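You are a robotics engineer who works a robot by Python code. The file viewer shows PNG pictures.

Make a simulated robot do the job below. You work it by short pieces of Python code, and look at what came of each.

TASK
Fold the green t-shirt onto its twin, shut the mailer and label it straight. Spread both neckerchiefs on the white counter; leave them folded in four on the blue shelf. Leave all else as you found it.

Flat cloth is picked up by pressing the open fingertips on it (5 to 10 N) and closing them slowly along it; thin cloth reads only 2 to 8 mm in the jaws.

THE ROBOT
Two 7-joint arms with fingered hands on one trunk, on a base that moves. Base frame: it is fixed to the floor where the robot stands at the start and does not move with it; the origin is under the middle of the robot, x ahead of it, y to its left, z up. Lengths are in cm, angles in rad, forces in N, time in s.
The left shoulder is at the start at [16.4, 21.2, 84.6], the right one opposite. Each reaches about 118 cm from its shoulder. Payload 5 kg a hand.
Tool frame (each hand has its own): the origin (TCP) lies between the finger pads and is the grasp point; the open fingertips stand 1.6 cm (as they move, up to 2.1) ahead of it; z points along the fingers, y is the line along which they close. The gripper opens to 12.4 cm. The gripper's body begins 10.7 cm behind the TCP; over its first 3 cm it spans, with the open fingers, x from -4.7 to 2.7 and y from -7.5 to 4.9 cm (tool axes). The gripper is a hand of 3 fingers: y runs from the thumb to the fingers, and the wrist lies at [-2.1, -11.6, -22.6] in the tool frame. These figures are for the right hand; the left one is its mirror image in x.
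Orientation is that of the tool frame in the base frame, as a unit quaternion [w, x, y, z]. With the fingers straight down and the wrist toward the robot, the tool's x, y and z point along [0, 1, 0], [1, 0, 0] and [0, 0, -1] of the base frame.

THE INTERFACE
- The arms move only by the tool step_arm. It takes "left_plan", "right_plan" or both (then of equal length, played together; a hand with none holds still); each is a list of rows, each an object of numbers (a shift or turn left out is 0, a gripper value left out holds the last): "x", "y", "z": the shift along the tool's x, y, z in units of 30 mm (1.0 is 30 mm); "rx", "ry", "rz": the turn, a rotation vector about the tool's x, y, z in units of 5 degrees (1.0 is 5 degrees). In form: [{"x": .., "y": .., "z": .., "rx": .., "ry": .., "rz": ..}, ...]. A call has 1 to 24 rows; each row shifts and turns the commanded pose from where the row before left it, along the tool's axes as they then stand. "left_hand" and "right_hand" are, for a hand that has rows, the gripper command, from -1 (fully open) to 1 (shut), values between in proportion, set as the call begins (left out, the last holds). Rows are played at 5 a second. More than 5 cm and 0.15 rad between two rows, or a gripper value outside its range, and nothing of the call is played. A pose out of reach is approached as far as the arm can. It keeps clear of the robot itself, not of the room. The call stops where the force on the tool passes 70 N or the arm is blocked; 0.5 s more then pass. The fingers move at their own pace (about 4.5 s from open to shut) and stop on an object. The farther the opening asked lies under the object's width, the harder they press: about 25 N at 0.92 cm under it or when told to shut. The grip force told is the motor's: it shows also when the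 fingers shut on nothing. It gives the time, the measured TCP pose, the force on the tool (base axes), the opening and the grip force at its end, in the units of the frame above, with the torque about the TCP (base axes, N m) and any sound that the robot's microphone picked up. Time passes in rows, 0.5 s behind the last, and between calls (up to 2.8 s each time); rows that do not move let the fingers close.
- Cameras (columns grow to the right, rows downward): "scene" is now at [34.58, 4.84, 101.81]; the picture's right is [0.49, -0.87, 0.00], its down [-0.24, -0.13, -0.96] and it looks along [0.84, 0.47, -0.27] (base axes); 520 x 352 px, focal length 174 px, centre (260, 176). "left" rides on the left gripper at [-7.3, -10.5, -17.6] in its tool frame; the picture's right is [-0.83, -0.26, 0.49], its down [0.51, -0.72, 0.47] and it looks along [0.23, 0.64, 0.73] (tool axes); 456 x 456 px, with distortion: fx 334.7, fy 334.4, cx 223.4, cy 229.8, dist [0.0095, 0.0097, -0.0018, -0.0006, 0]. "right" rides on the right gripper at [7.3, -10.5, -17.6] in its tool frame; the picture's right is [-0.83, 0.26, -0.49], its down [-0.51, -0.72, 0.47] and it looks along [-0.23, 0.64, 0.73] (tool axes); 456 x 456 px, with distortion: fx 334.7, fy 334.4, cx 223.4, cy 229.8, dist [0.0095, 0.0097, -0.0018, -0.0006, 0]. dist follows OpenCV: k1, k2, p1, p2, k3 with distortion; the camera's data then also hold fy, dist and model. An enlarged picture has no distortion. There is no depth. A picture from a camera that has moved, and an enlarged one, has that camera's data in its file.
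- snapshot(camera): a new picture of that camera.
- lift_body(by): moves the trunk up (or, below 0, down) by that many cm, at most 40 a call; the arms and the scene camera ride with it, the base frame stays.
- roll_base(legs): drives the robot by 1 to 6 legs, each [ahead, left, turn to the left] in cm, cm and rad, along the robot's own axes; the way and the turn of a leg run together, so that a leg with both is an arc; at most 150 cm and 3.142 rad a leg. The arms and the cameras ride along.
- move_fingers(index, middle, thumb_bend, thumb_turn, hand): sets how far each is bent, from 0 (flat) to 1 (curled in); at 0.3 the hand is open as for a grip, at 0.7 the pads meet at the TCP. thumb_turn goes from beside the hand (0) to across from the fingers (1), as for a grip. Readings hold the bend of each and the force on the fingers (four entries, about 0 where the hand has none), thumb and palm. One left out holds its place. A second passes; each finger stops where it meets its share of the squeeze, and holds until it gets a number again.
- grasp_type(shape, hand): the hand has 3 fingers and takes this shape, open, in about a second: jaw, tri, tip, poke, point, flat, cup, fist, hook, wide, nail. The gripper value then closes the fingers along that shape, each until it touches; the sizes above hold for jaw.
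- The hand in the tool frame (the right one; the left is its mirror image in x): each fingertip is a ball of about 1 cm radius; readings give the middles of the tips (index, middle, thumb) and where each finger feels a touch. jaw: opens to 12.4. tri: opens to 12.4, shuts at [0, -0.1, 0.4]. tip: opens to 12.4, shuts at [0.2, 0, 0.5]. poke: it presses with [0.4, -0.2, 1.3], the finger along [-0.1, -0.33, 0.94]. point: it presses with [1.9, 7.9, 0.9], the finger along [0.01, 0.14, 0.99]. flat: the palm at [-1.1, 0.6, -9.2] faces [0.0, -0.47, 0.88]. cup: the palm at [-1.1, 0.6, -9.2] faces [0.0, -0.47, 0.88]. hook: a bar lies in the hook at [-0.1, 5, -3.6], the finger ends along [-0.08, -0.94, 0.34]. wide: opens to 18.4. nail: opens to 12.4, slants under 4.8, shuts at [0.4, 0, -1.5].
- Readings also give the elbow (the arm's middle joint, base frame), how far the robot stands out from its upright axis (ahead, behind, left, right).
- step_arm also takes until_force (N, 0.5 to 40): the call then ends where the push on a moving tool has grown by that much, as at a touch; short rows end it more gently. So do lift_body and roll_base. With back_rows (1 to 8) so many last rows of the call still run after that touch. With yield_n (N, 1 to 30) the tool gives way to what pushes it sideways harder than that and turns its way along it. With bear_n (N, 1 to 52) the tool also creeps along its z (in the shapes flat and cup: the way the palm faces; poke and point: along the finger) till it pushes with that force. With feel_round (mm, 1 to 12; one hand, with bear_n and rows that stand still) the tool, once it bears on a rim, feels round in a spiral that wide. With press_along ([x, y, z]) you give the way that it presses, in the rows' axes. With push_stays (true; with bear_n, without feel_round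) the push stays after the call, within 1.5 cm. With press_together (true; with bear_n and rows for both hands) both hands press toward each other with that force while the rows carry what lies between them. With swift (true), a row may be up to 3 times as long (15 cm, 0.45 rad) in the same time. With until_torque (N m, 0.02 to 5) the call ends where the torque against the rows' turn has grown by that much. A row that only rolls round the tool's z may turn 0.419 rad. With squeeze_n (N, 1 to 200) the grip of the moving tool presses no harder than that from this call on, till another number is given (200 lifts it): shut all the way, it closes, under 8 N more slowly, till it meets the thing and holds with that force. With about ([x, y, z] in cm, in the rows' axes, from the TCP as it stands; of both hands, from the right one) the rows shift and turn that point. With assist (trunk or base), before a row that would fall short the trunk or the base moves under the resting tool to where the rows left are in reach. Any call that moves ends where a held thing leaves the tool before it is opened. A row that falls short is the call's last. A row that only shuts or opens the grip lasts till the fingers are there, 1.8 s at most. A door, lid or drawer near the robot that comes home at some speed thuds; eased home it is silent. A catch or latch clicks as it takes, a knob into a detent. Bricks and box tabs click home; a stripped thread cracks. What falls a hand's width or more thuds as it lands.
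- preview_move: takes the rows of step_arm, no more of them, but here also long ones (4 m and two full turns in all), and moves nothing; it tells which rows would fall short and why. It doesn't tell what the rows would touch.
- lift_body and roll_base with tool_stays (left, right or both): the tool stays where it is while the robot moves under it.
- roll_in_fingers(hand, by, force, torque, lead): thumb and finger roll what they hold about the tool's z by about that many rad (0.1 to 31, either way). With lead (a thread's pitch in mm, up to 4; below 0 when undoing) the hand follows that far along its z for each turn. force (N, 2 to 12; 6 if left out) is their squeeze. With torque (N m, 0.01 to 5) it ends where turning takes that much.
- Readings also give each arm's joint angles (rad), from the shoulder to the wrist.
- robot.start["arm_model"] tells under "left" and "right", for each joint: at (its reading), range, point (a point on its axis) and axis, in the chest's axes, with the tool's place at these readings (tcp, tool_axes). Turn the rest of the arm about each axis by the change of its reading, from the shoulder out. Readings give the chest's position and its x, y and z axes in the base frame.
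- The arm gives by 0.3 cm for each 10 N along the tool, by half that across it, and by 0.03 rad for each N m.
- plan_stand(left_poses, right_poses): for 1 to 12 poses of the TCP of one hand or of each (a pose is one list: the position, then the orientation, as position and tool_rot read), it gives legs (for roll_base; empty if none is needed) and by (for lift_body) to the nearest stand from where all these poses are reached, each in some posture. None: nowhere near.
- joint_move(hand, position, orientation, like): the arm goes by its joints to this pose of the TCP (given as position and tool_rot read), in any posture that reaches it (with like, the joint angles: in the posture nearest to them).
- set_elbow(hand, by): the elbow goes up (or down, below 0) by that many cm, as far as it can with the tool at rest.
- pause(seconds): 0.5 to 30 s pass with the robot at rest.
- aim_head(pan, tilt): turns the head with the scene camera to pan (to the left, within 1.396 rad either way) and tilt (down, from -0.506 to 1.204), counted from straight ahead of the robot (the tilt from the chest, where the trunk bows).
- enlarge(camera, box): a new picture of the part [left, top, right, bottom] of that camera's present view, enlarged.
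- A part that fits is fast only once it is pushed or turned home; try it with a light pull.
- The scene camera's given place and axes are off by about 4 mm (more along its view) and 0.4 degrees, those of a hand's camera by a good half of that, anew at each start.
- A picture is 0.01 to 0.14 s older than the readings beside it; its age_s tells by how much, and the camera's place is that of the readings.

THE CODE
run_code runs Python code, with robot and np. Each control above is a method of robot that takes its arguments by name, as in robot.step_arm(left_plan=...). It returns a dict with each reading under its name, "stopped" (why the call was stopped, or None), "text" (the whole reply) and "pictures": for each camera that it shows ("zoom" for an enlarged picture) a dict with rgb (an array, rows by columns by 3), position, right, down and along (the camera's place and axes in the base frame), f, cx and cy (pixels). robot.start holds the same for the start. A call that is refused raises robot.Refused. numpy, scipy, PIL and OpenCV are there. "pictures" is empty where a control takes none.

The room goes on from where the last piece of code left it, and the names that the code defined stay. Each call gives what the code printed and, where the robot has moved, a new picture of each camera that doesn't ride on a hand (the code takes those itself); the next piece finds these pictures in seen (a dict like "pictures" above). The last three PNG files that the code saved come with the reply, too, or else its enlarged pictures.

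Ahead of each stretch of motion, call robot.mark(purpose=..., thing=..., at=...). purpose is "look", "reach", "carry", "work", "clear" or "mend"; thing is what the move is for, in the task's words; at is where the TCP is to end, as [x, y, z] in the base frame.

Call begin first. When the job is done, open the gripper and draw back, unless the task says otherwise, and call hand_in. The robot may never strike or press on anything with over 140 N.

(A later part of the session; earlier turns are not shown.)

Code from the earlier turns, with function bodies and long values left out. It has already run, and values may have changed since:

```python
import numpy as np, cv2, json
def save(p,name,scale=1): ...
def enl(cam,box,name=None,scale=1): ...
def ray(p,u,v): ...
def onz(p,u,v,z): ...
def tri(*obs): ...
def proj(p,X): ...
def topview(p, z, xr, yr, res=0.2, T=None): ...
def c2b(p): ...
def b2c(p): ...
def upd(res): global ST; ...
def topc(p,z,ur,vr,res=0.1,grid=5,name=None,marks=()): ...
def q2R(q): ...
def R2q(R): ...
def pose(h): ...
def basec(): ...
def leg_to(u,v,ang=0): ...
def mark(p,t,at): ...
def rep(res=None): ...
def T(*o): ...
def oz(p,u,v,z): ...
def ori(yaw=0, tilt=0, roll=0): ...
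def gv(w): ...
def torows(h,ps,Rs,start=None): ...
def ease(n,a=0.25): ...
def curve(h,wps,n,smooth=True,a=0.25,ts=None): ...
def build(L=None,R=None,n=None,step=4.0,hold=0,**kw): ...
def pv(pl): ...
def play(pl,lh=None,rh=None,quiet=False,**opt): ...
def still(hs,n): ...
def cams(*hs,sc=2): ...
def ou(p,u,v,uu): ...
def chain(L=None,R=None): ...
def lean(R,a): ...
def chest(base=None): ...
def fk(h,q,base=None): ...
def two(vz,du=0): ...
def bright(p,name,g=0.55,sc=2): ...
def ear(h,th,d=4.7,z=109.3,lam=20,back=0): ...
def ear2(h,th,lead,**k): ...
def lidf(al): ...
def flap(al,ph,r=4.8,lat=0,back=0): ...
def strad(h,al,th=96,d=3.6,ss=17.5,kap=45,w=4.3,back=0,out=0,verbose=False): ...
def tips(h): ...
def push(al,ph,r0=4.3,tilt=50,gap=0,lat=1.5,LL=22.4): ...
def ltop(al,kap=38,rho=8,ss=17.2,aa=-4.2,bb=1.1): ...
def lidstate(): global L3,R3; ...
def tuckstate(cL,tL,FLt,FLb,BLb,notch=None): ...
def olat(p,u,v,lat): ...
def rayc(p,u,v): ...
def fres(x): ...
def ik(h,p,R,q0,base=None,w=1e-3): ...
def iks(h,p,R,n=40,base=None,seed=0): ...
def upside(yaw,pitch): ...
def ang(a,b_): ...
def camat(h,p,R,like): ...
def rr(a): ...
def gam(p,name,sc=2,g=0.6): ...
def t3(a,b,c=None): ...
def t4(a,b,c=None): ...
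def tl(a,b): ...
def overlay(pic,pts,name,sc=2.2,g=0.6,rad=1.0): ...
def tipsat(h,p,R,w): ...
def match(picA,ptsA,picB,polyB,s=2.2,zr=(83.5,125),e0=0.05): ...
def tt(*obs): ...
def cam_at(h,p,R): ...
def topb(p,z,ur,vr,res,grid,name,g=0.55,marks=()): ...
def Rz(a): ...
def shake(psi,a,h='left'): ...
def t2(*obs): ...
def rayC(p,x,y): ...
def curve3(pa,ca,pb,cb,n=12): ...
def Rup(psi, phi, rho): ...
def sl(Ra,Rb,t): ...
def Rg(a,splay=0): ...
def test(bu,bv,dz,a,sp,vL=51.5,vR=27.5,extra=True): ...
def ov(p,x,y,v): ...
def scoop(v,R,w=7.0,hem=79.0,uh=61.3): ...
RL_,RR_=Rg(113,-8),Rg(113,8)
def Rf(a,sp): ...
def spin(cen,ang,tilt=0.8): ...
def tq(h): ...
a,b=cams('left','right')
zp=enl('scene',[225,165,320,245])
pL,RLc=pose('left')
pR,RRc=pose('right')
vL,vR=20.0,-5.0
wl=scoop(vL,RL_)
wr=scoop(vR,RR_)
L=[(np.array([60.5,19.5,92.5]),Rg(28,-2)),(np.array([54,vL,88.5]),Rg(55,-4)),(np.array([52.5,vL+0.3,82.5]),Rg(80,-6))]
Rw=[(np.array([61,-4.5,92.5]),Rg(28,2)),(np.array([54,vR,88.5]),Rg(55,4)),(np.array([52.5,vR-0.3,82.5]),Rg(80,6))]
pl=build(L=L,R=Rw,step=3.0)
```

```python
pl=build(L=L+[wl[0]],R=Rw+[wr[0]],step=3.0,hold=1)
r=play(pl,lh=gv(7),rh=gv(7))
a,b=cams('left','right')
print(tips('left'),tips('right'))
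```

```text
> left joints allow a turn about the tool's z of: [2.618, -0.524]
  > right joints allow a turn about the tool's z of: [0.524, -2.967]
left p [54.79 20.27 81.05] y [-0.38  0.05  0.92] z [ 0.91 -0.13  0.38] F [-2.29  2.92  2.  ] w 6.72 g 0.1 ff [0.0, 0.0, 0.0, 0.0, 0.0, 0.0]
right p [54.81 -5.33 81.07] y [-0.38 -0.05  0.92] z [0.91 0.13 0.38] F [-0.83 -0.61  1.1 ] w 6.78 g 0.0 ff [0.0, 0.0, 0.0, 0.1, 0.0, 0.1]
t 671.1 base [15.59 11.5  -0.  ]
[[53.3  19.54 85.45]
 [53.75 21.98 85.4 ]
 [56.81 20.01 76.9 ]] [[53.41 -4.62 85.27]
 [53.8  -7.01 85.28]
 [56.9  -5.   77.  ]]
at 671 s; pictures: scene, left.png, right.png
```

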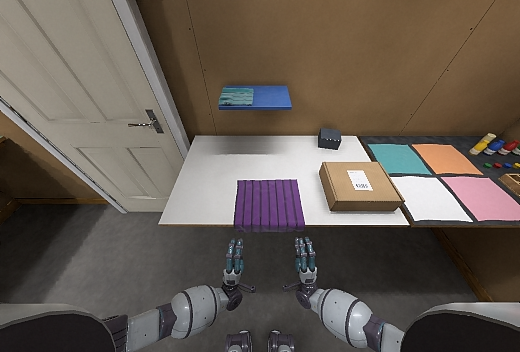

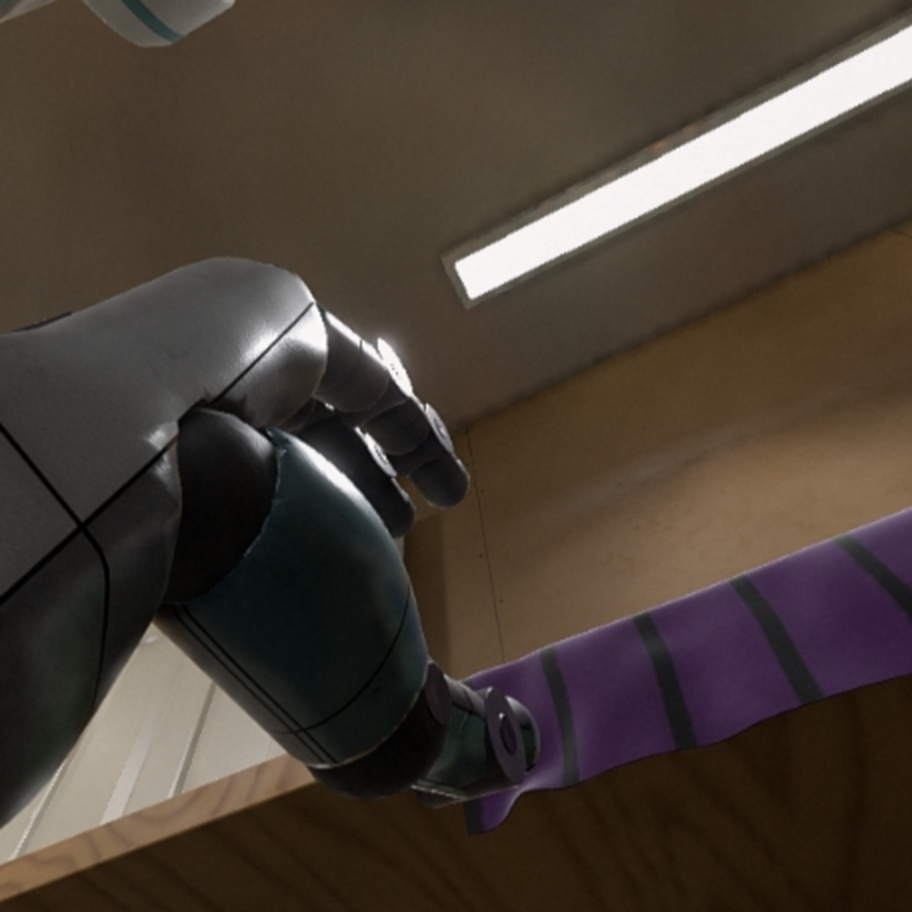

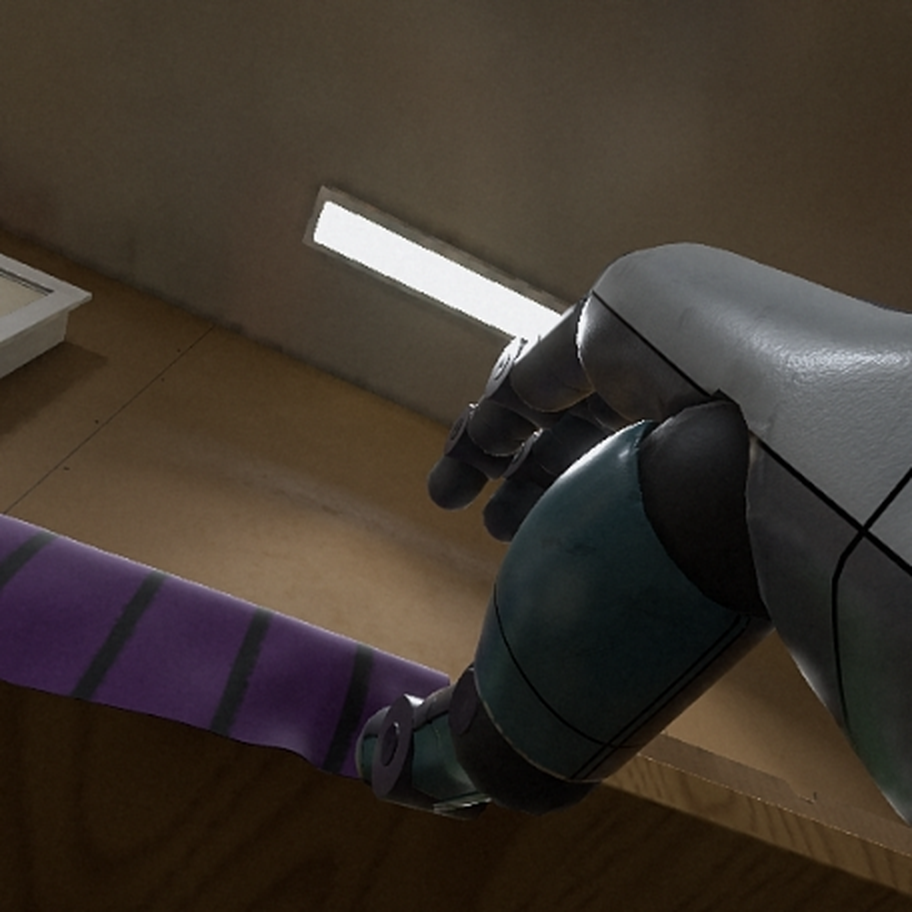

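```python
for (x,y,v) in [(470,833,22.7),(571,785,18.8),(688,747,15),(813,701,11.2)]: print('L',ov(a,x/2,y/2,v).round(1), ou(a,x/2,y/2,60.8).round(1))
for (x,y,v) in [(338,771,-4),(219,734,-0.2),(83,698,3.6)]: print('R',ov(b,x/2,y/2,v).round(1), ou(b,x/2,y/2,60.8).round(1))
zp=enl('scene',[225,165,320,245]); gam(zp,'c.png',2,0.8)
```

```text
L [61.5 22.7 77.9] [60.8 22.4 77.5]
L [60.3 18.8 77.5] [60.8 18.9 77.9]
L [53.5 15.  72.8] [60.8 15.2 77.8]
L [61.7 11.2 78.5] [60.8 11.4 77.9]
R [59.5 -4.  77.5] [60.8 -4.3 78.4]
R [54.1 -0.2 73.5] [60.8 -0.4 78.3]
R [60.4  3.6 77.7] [60.8  3.7 78. ]
at 671 s; pictures: c.png
```

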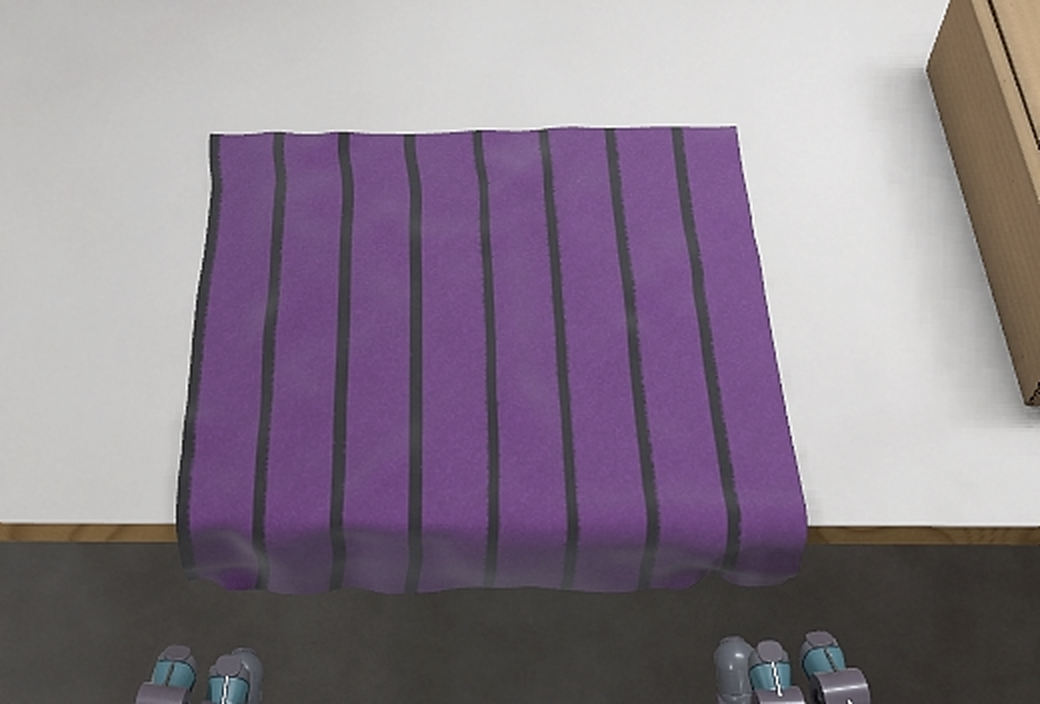

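```python
print(t2((zp,263,587),(a,571,785)), t2((zp,336,589),(a,688,747)), t2((zp,413,593),(a,813,701)), t2((zp,188,578),(a,470,833)))
print(t2((zp,651,588),(b,219,734)), t2((zp,729,570),(b,338,771)), t2((zp,570,588),(b,83,698)))
```

```text
(array([61. , 18.9, 78. ]), array([0.03, 0.03])) (array([60.9, 15.2, 77.9]), array([0.02, 0.02])) (array([60.7, 11.3, 77.9]), array([0.03, 0.03])) (array([61.5, 22.7, 77.9]), array([0.03, 0.03]))
(array([60.8, -0.5, 78.3]), array([0.17, 0.17])) (array([61.5, -4.6, 78.9]), array([0.09, 0.09])) (array([60.9,  3.5, 78. ]), array([0.17, 0.17]))
at 671 s; pictures: none, as the robot has not moved
```

```python
def scoop2(v,R,hem,uh=61.3,w=7.0):
    off=(w/2+1.1)*R[:,1]-0.4*R[:,2]; d=79.0-hem
    th=[(58.5,hem-2.0),(uh+1.7,hem-1.9),(uh+1.7,hem-0.6),(uh+1.5,hem+0.5),(60.9-0.3*d,80.7-0.7*d),(60.0-0.5*d,81.5-0.6*d)]
    return [(np.array([a,v,b])+off,R) for a,b in th]
wl=scoop2(vL,RL_,77.9,61.4); wr=scoop2(vR,RR_,78.5,61.5)
mark('reach','purple neckerchief',wl[-1][0])
pl=build(L=wl[:3],R=wr[:3],step=1.2)
r=play(pl,quiet=True)
a,b=cams('left','right'); print(tips('left'),tips('right'))
```

```text
[[59.47 19.55 85.75]
 [59.92 21.99 85.7 ]
 [63.05 20.03 77.22]] [[59.59 -4.69 86.2 ]
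 [59.98 -7.08 86.2 ]
 [63.15 -5.   77.96]]
at 674 s; pictures: scene, left.png, right.png
```

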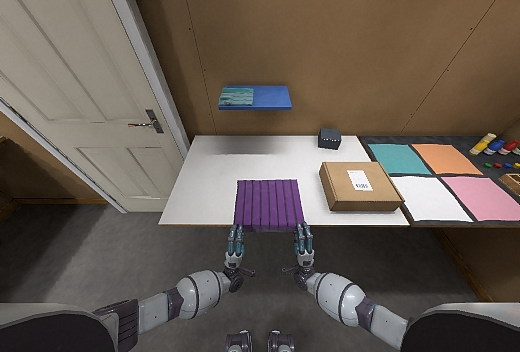

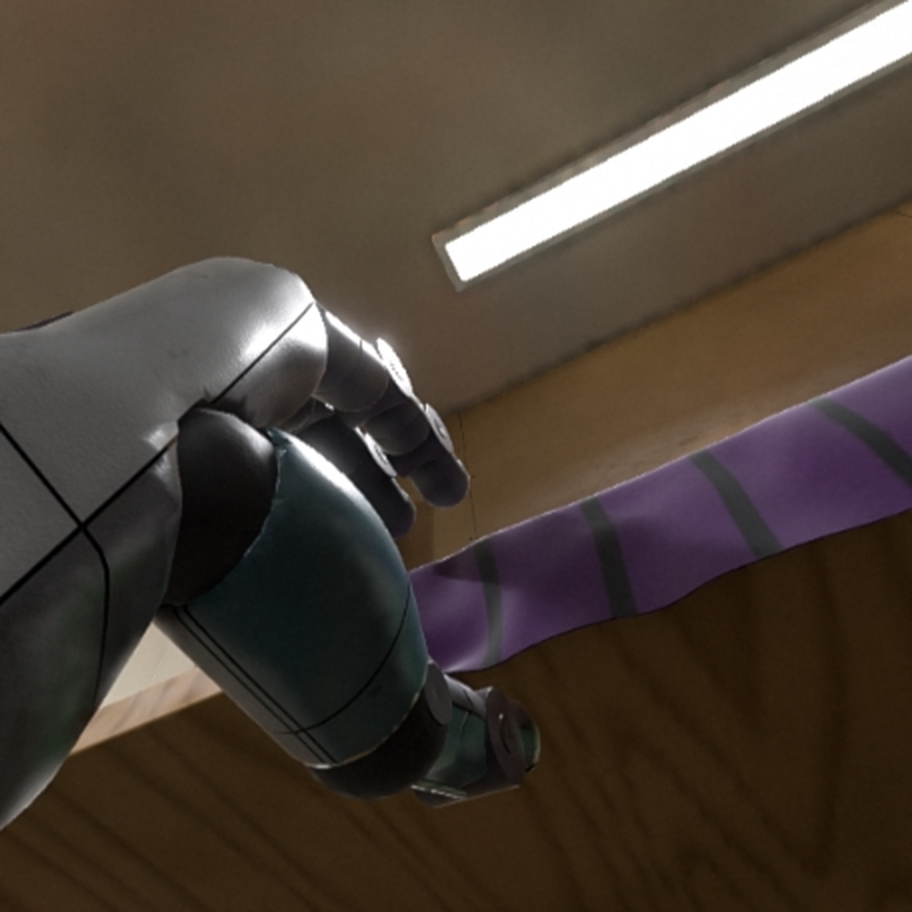

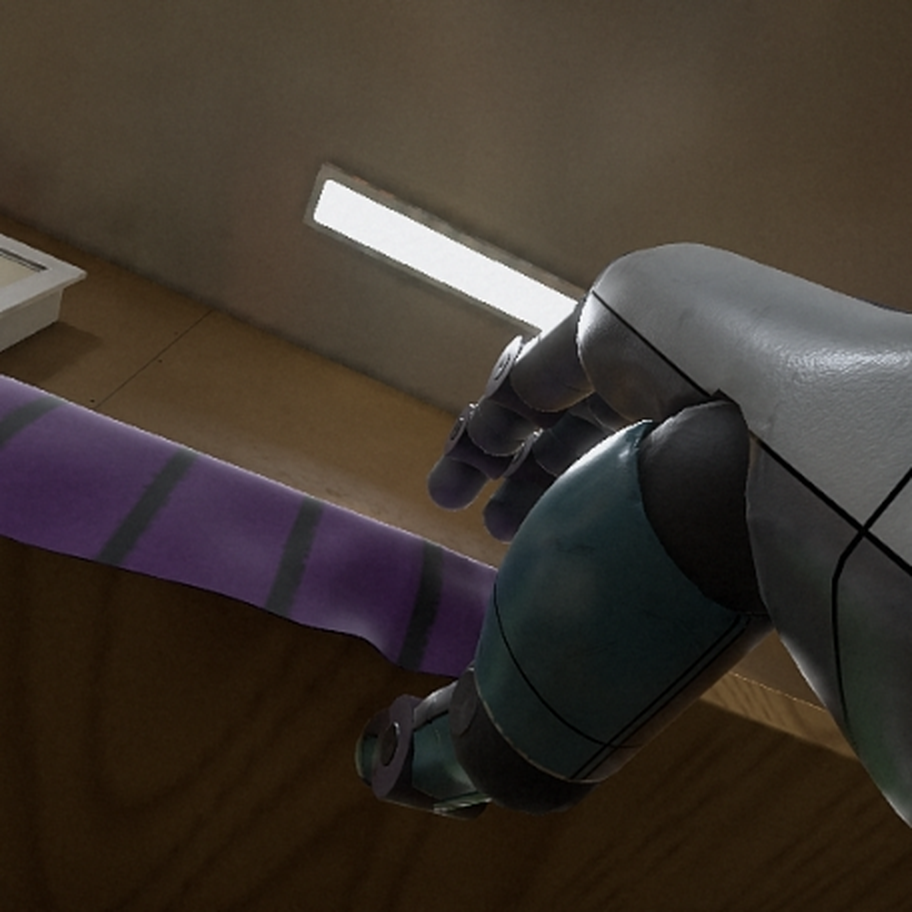

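```python
pl=build(L=wl[3:],R=wr[3:],step=0.9)
r=play(pl,quiet=True)
a,b=cams('left','right'); print(tips('left'),tips('right'))
zp=enl('scene',[225,175,320,255]); gam(zp,'c.png',2,0.8)
```

```text
[[55.81 19.57 89.35]
 [56.25 22.01 89.31]
 [59.36 20.06 80.82]] [[56.21 -4.58 89.45]
 [56.61 -6.96 89.47]
 [59.77 -4.96 81.21]]
at 676 s; pictures: scene, left.png, right.png, c.png
```

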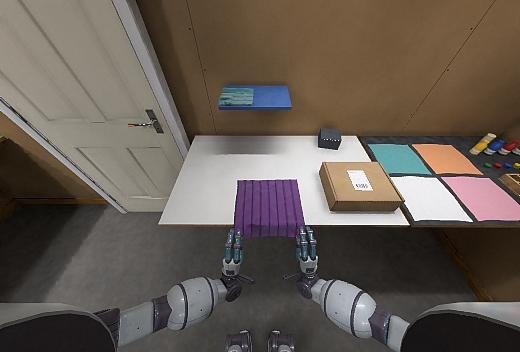

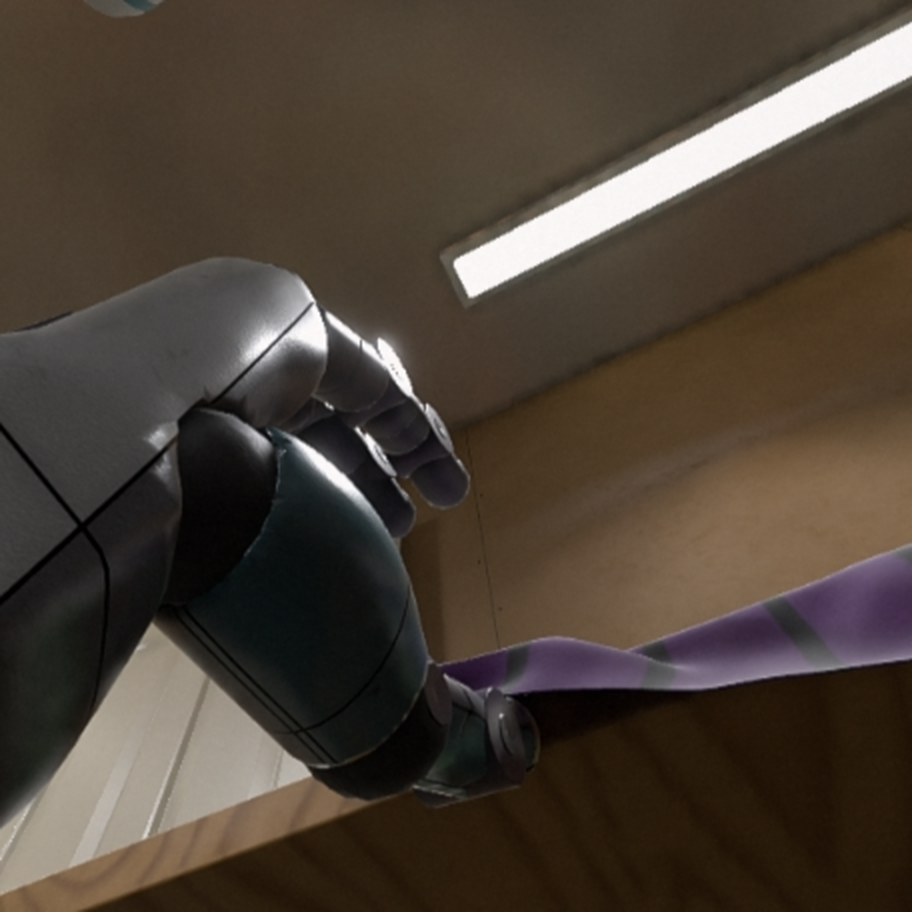

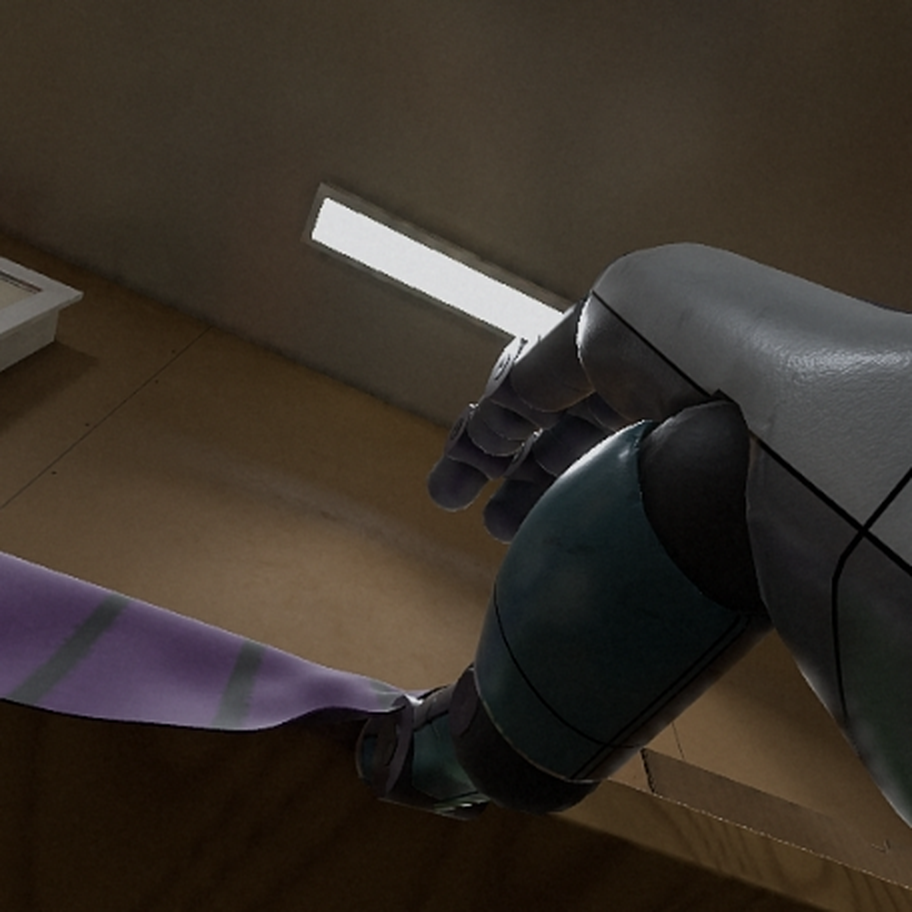

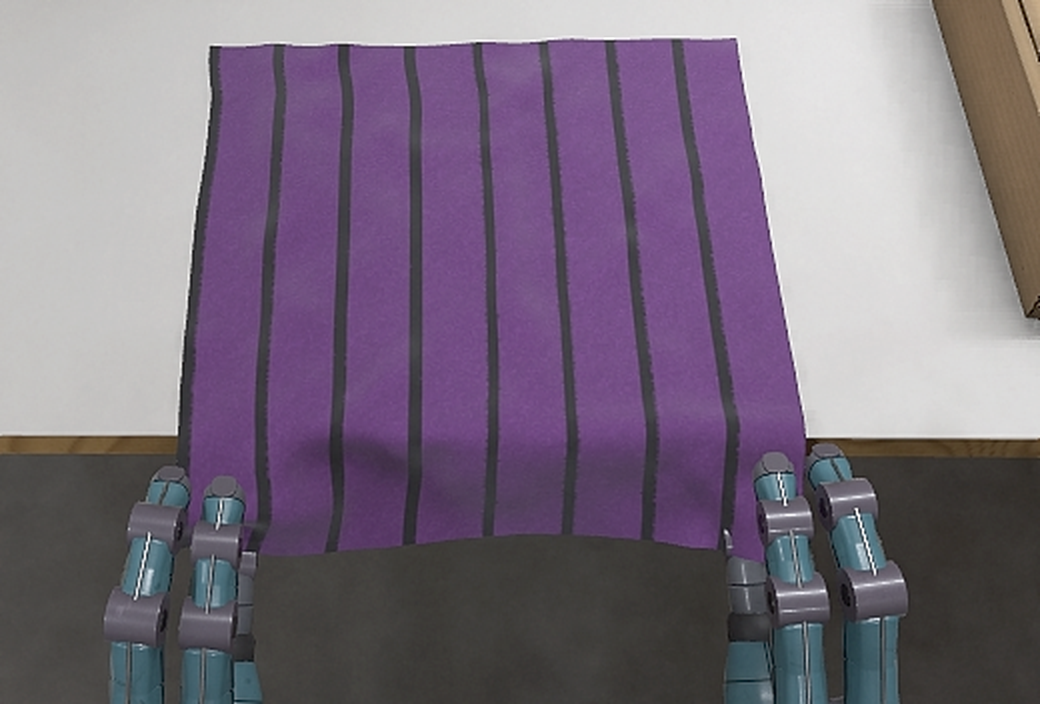

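```python
L=[(np.array([58.0,vL+0.1,82.5]),RL_)]; Rw=[(np.array([58.4,vR-0.1,82.8]),RR_)]
mark('reach','purple neckerchief',L[0][0])
pl=build(L=L,R=Rw,n=13,hold=5)
r=play(pl,lh=1,rh=1,squeeze_n=200)
a,b=cams('left','right'); print(tips('left'),tips('right'))
zp=enl('scene',[225,175,320,255]); gam(zp,'c.png',2,0.8)
```

```text
> left joints allow a turn about the tool's z of: [2.618, -0.524]
  > right joints allow a turn about the tool's z of: [0.524, -2.967]
left p [57.97 20.17 82.56] y [-0.39  0.05  0.92] z [ 0.91 -0.13  0.39] F [-2.69  2.77  2.2 ] w 0.0 g 25.0 ff [0.1, 0.1, 0.1, 0.0, 0.0, 0.1]
right p [58.42 -5.06 82.85] y [-0.39 -0.06  0.92] z [0.91 0.12 0.39] F [-0.83 -0.61  0.9 ] w 0.0 g 25.4 ff [0.0, 0.0, 0.1, 0.1, 0.1, 0.1]
t 683.7 base [15.59 11.5  -0.  ]
[[58.06 19.46 83.38]
 [58.53 21.78 83.27]
 [58.57 20.54 82.13]] [[58.59 -4.07 83.19]
 [58.98 -6.59 83.21]
 [59.22 -5.09 81.96]]
at 684 s; pictures: scene, left.png, right.png, c.png
```

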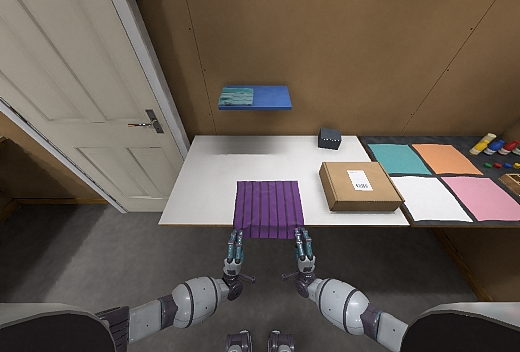

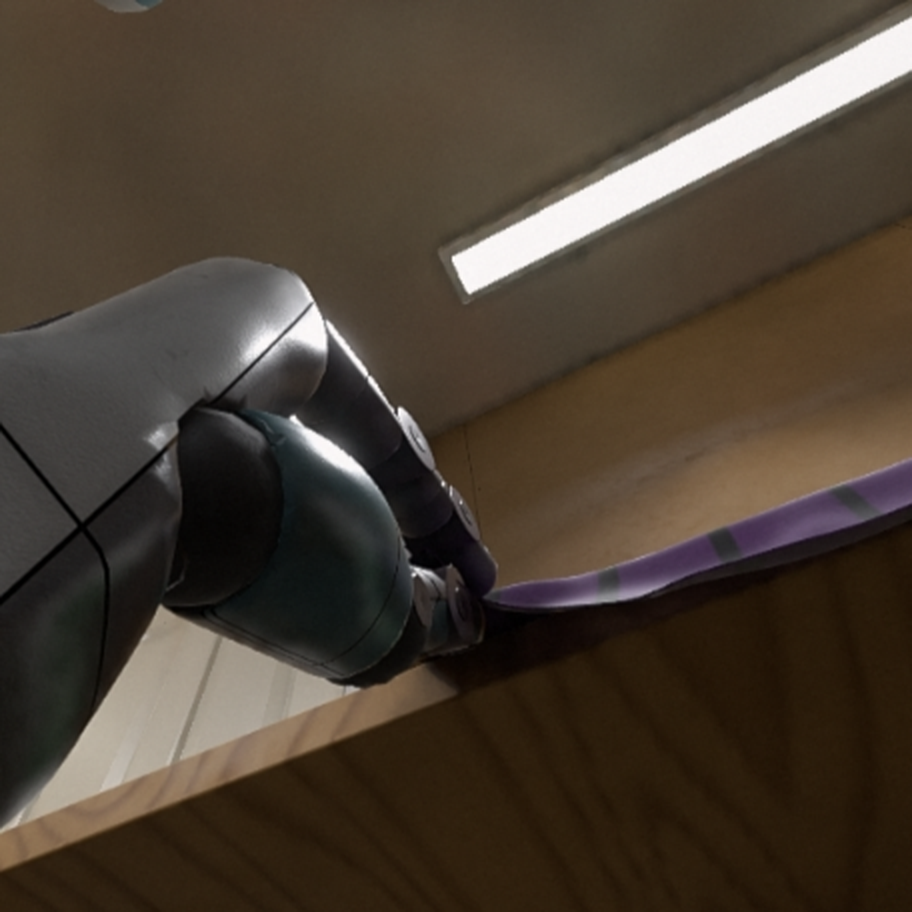

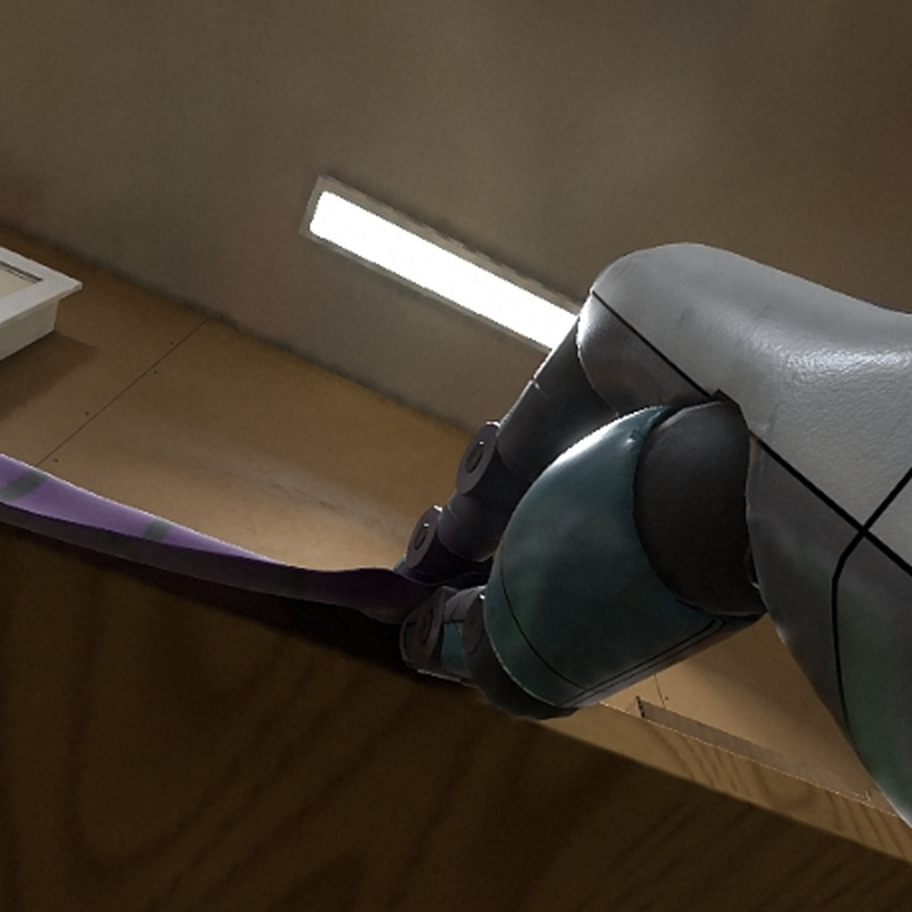

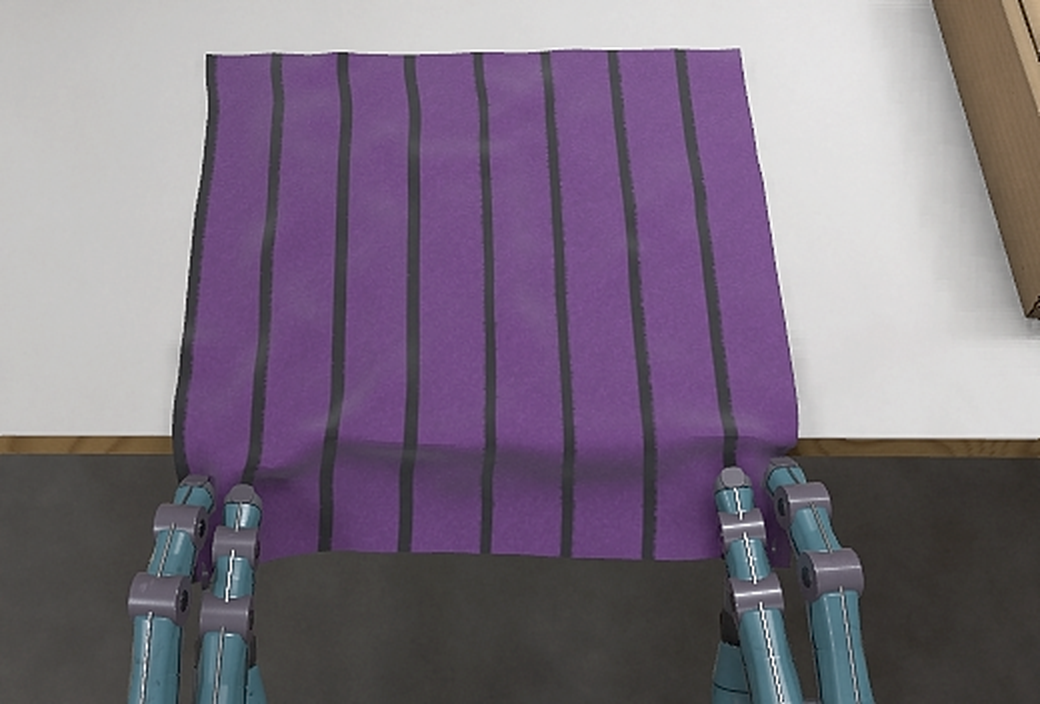

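```python
FLp=oz(zp,206/2,55/2,84.3); FRp=oz(zp,740/2,49/2,84.3); print(FLp,FRp, oz(zp,490/2,553/2,82.5))
far=(FLp[0]+FRp[0])/2; d=far-86.3
path=[(59.6,86.6,92),(64,91.8,55),(70.5,95.6,15),(77,93.6,-10),(81.8,89.6,-22)]
vL2,vR2=20.05,-5.05
L=[(np.array([u+d*(i/4),vL2,z]),Rf(l,-7)) for i,(u,z,l) in enumerate(path)]
Rw=[(np.array([u+(d+0.3)*(i/4),vR2,z]),Rf(l,7)) for i,(u,z,l) in enumerate(path)]
print(L[0][1][:,2],RL_[:,2],Rw[0][1][:,2])
pl=build(L=L,R=Rw,step=1.6,hold=1)
pv(pl)
```

```text
[84.99 23.22 84.3 ] [85.38 -7.76 84.3 ] [56.43  7.74 82.5 ]
[ 0.99 -0.12  0.03] [ 0.91 -0.13  0.39] [0.99 0.12 0.03]
preview 31 rows: every row is in reach
left fingertips at the last pose, as now bent (base frame): [[65.8, 51.3, 89.0], [64.5, 53.3, 88.7], [64.2, 51.8, 89.5]]
right fingertips at the last pose, as now bent (base frame): [[75.3, 30.0, 89.2], [76.3, 27.8, 88.8], [74.7, 28.6, 89.5]]
at 684 s; pictures: scene
```

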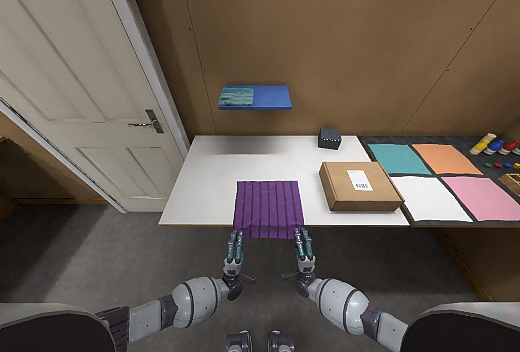

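```python
mark('work','purple neckerchief',L[-1][0])
r=play(pl)
a,b=cams('left','right')
zp=enl('scene',[225,160,320,240]); gam(zp,'c.png',2,0.8)
```

```text
> left joints allow a turn about the tool's z of: [3.491, -2.618]
  > right joints allow a turn about the tool's z of: [2.443, -3.316]
left p [80.64 19.89 89.69] y [ 0.93 -0.01 -0.37] z [-0.37 -0.12 -0.92] F [ 0.28 -0.35 -0.5 ] w 0.0 g 24.9 ff [0.1, 0.0, 0.0, 0.0, 0.1, 0.1]
right p [80.91 -5.07 89.54] y [ 0.93  0.   -0.38] z [-0.38  0.12 -0.92] F [-0.02 -0.76 -0.1 ] w 0.0 g 24.9 ff [0.0, 0.0, 0.0, 0.1, 0.0, 0.1]
t 691.0 base [15.59 11.49 -0.  ]
at 692 s; pictures: scene, left.png, right.png, c.png
```

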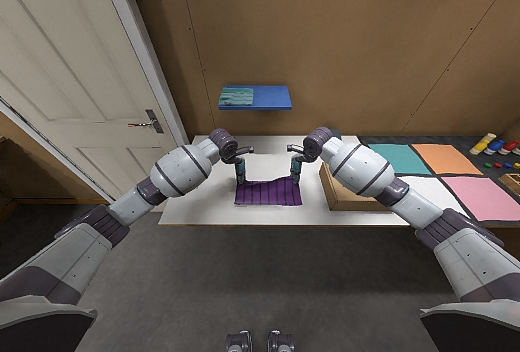

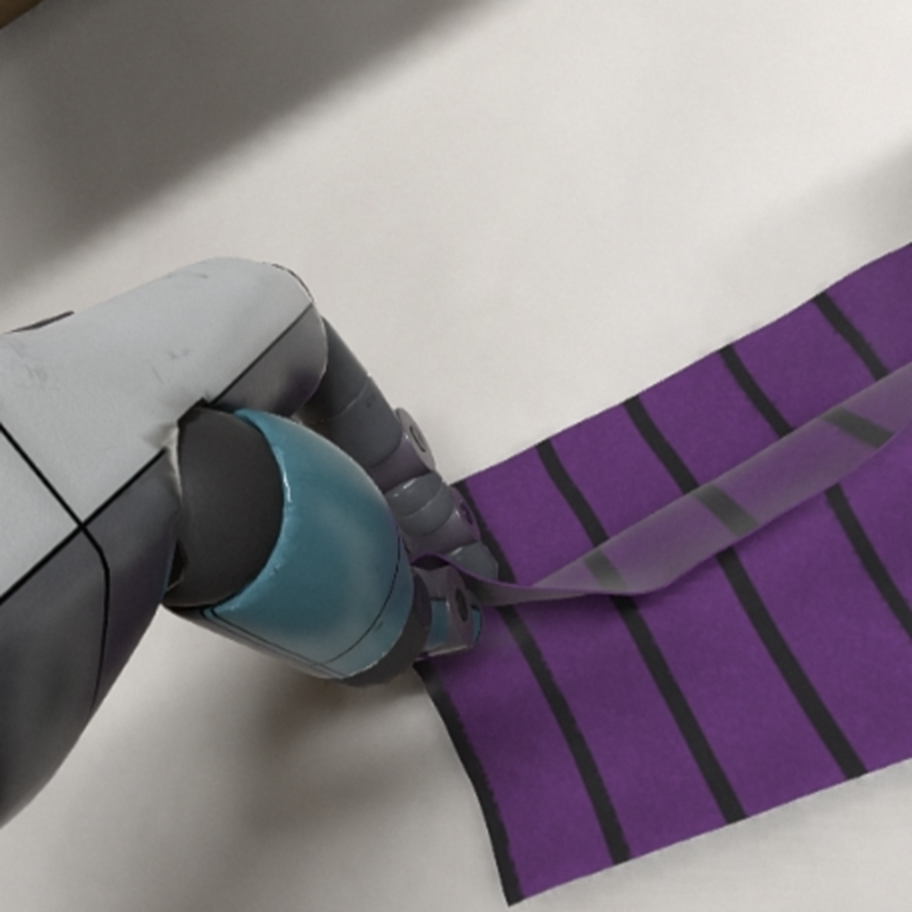

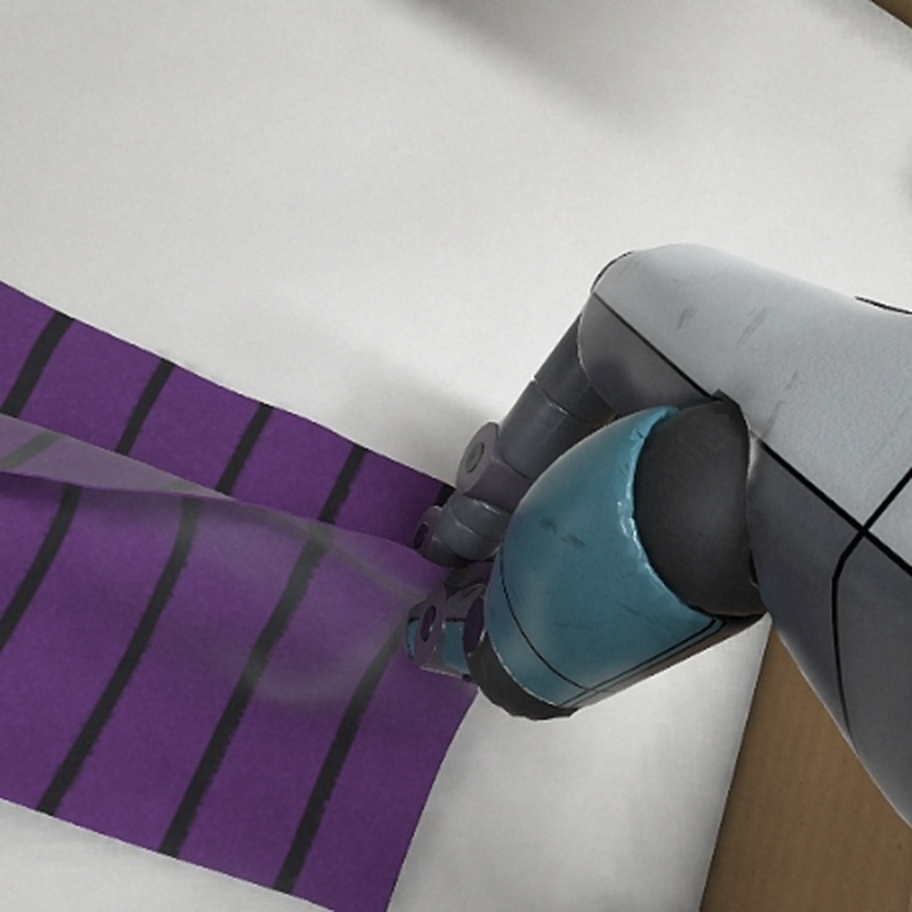

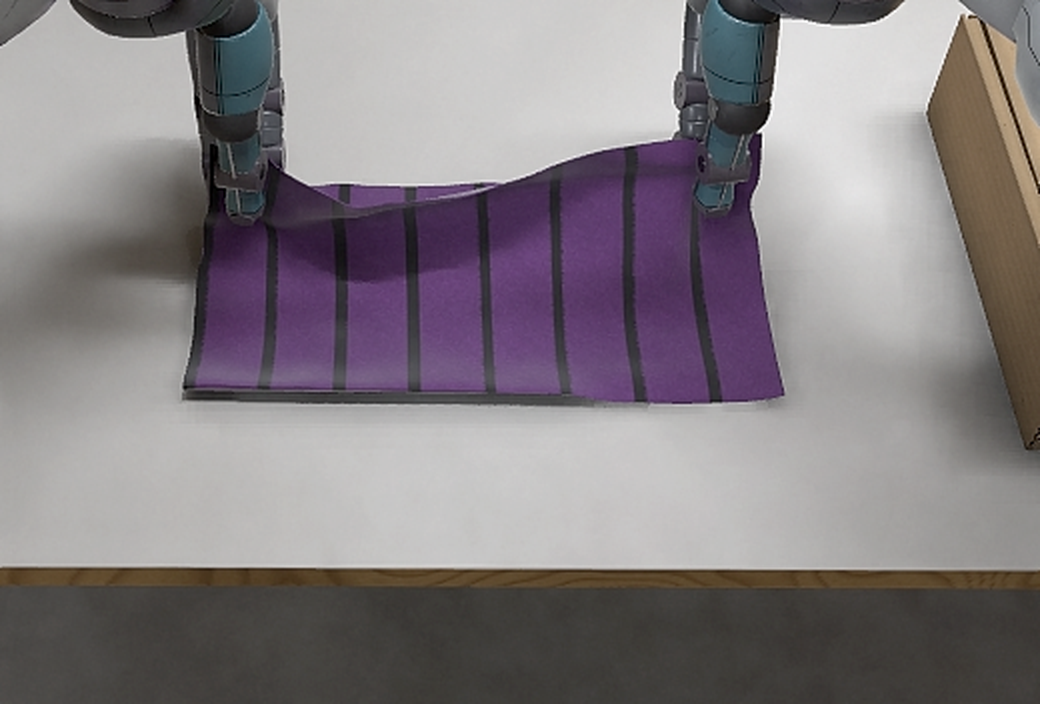

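```python
print('fold',oz(zp,184/2,390/2,84.8),oz(zp,415/2,392/2,84.8),oz(zp,783/2,396/2,84.6))
print('fold L cam',oz(a,512/2,903/2,84.8),oz(a,855/2,775/2,84.8),'R cam',oz(b,283/2,890/2,84.6),oz(b,45/2,811/2,84.8))
print('far',[oz(a,x/2,y/2,84.3).round(1) for x,y in[(460,482),(543,441),(631,399),(727,347),(822,295)]],[oz(b,x/2,y/2,84.3).round(1) for x,y in[(447,486),(358,448),(266,406),(168,361),(65,316)]])
print('hem',t2((a,606,586),(zp,340,207)),t2((a,742,529),(zp,410,205)),t2((a,880,442),(zp,483,190)))
print(tips('left'),tips('right'))
z1=enl('left',[190,240,456,380]); gam(z1,'a.png',2,0.7); z2=enl('right',[0,190,266,380]); gam(z2,'b.png',2,0.7)
```

```text
fold [70.99 23.11 84.8 ] [70.85 11.18 84.8 ] [70.7  -7.83 84.6 ]
fold L cam [70.87 23.02 84.8 ] [70.68 10.84 84.8 ] R cam [70.4  -4.76 84.6 ] [70.14  3.26 84.8 ]
far [array([85.5, 18.6, 84.3]), array([85.5, 14.8, 84.3]), array([85.4, 11. , 84.3]), array([85.5,  6.9, 84.3]), array([85.7,  2.9, 84.3])] [array([85.7, -4.3, 84.3]), array([85.5, -0.3, 84.3]), array([85.3,  3.6, 84.3]), array([85.2,  7.6, 84.3]), array([84.9, 11.5, 84.3])]
hem (array([78.9, 15.1, 90. ]), array([0.01, 0.01])) (array([78.7, 11.2, 90.5]), array([0.21, 0.21])) (array([79.1,  7.4, 91.4]), array([0.3, 0.3]))
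[[81.12 19.14 89.06]
 [80.66 21.5  88.76]
 [79.94 20.3  89.56]] [[80.97 -4.07 89.2 ]
 [80.92 -6.64 88.81]
 [79.83 -5.24 89.53]]
at 695 s; pictures: a.png, b.png
```

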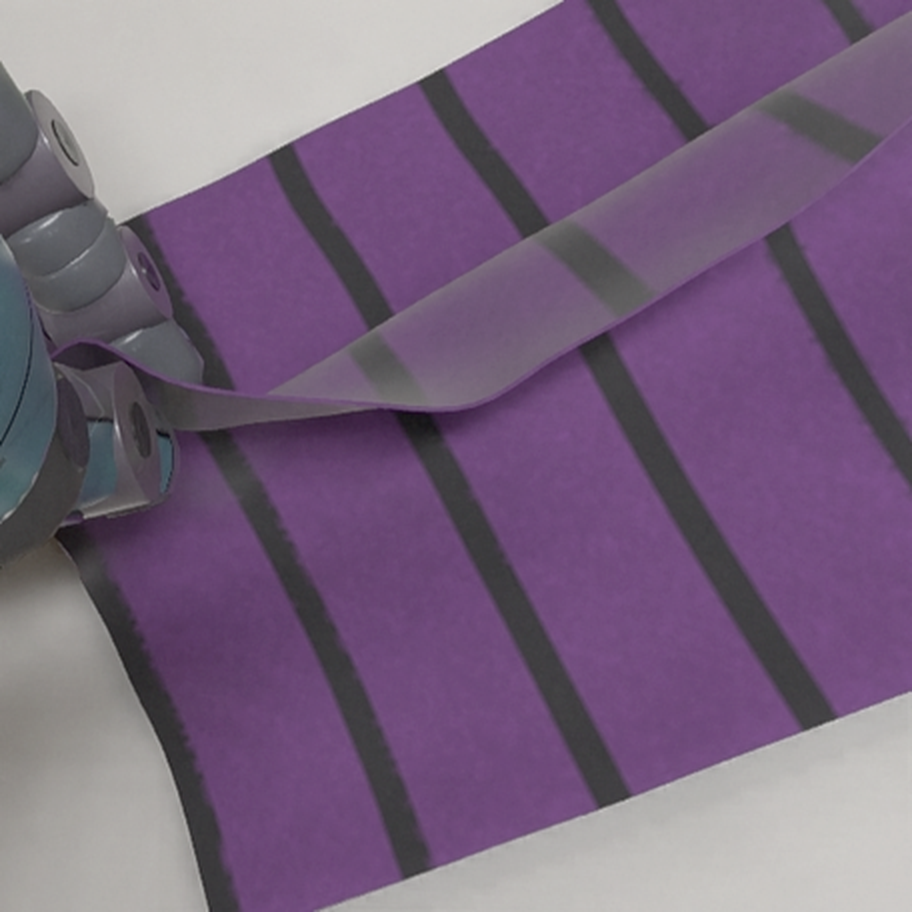

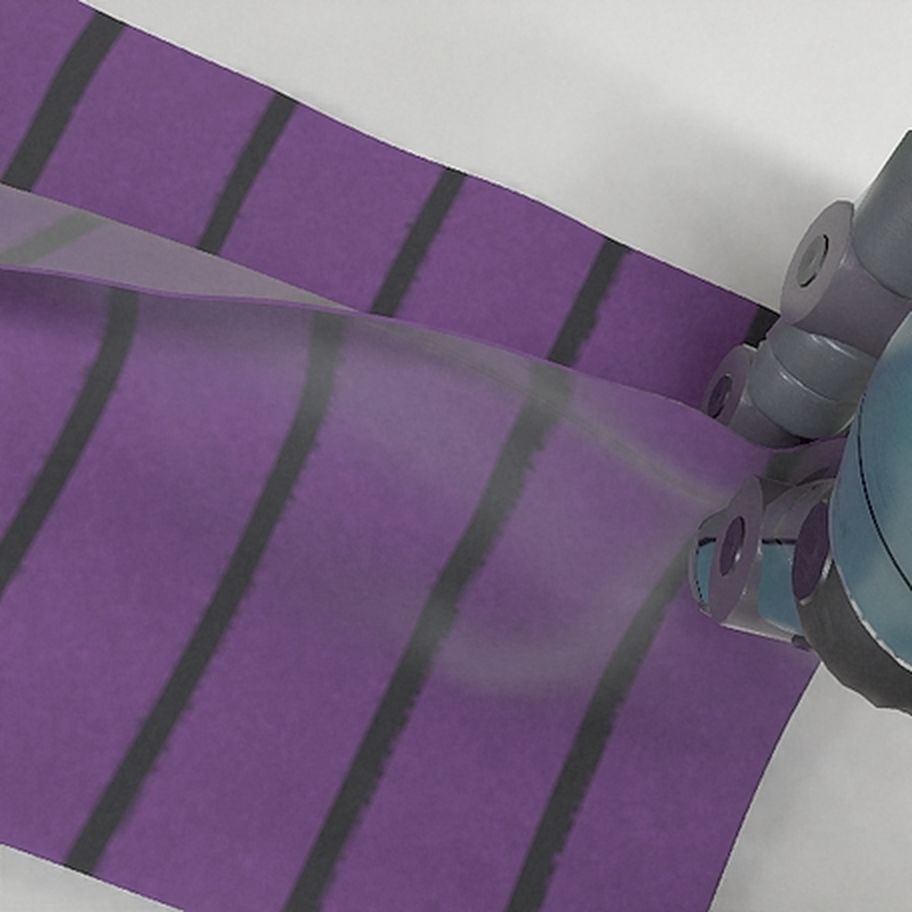

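```python
L=[(np.array([82.3,20.35,87.3]),Rf(-42,-7))]; Rw=[(np.array([82.3,-5.35,87.3]),Rf(-42,7))]
pl=build(L=L,R=Rw,n=6,hold=1)
res=pv(pl)
if 'every row is in reach' in res['text']:
    mark('work','purple neckerchief',L[-1][0])
    r=play(pl)
    a,b=cams('left','right')
    zp=enl('scene',[225,160,320,240]); gam(zp,'c.png',2,0.8)
```

```text
preview 7 rows: every row is in reach
left fingertips at the last pose, as now bent (base frame): [[66.9, 52.3, 86.5], [65.4, 54.2, 86.4], [65.6, 52.9, 87.4]]
right fingertips at the last pose, as now bent (base frame): [[76.6, 30.3, 86.8], [77.5, 28.0, 86.5], [76.3, 29.0, 87.6]]
  > left joints allow a turn about the tool's z of: [1.92, -1.745]
  > right joints allow a turn about the tool's z of: [1.92, -1.745]
left p [82.36 20.36 87.33] y [ 0.74  0.   -0.67] z [-0.67 -0.13 -0.74] F [ 0.81 -1.36 -0.8 ] w 0.0 g 25.2 ff [0.0, 0.1, 0.0, 0.0, 0.0, 0.0]
right p [82.38 -5.26 87.27] y [ 0.74 -0.   -0.67] z [-0.66  0.13 -0.74] F [ 0.45  0.02 -0.1 ] w 0.0 g 24.9 ff [0.1, 0.0, 0.0, 0.0, 0.1, 0.0]
t 699.4 base [15.59 11.5  -0.  ]
at 700 s; pictures: scene, left.png, right.png, c.png
```

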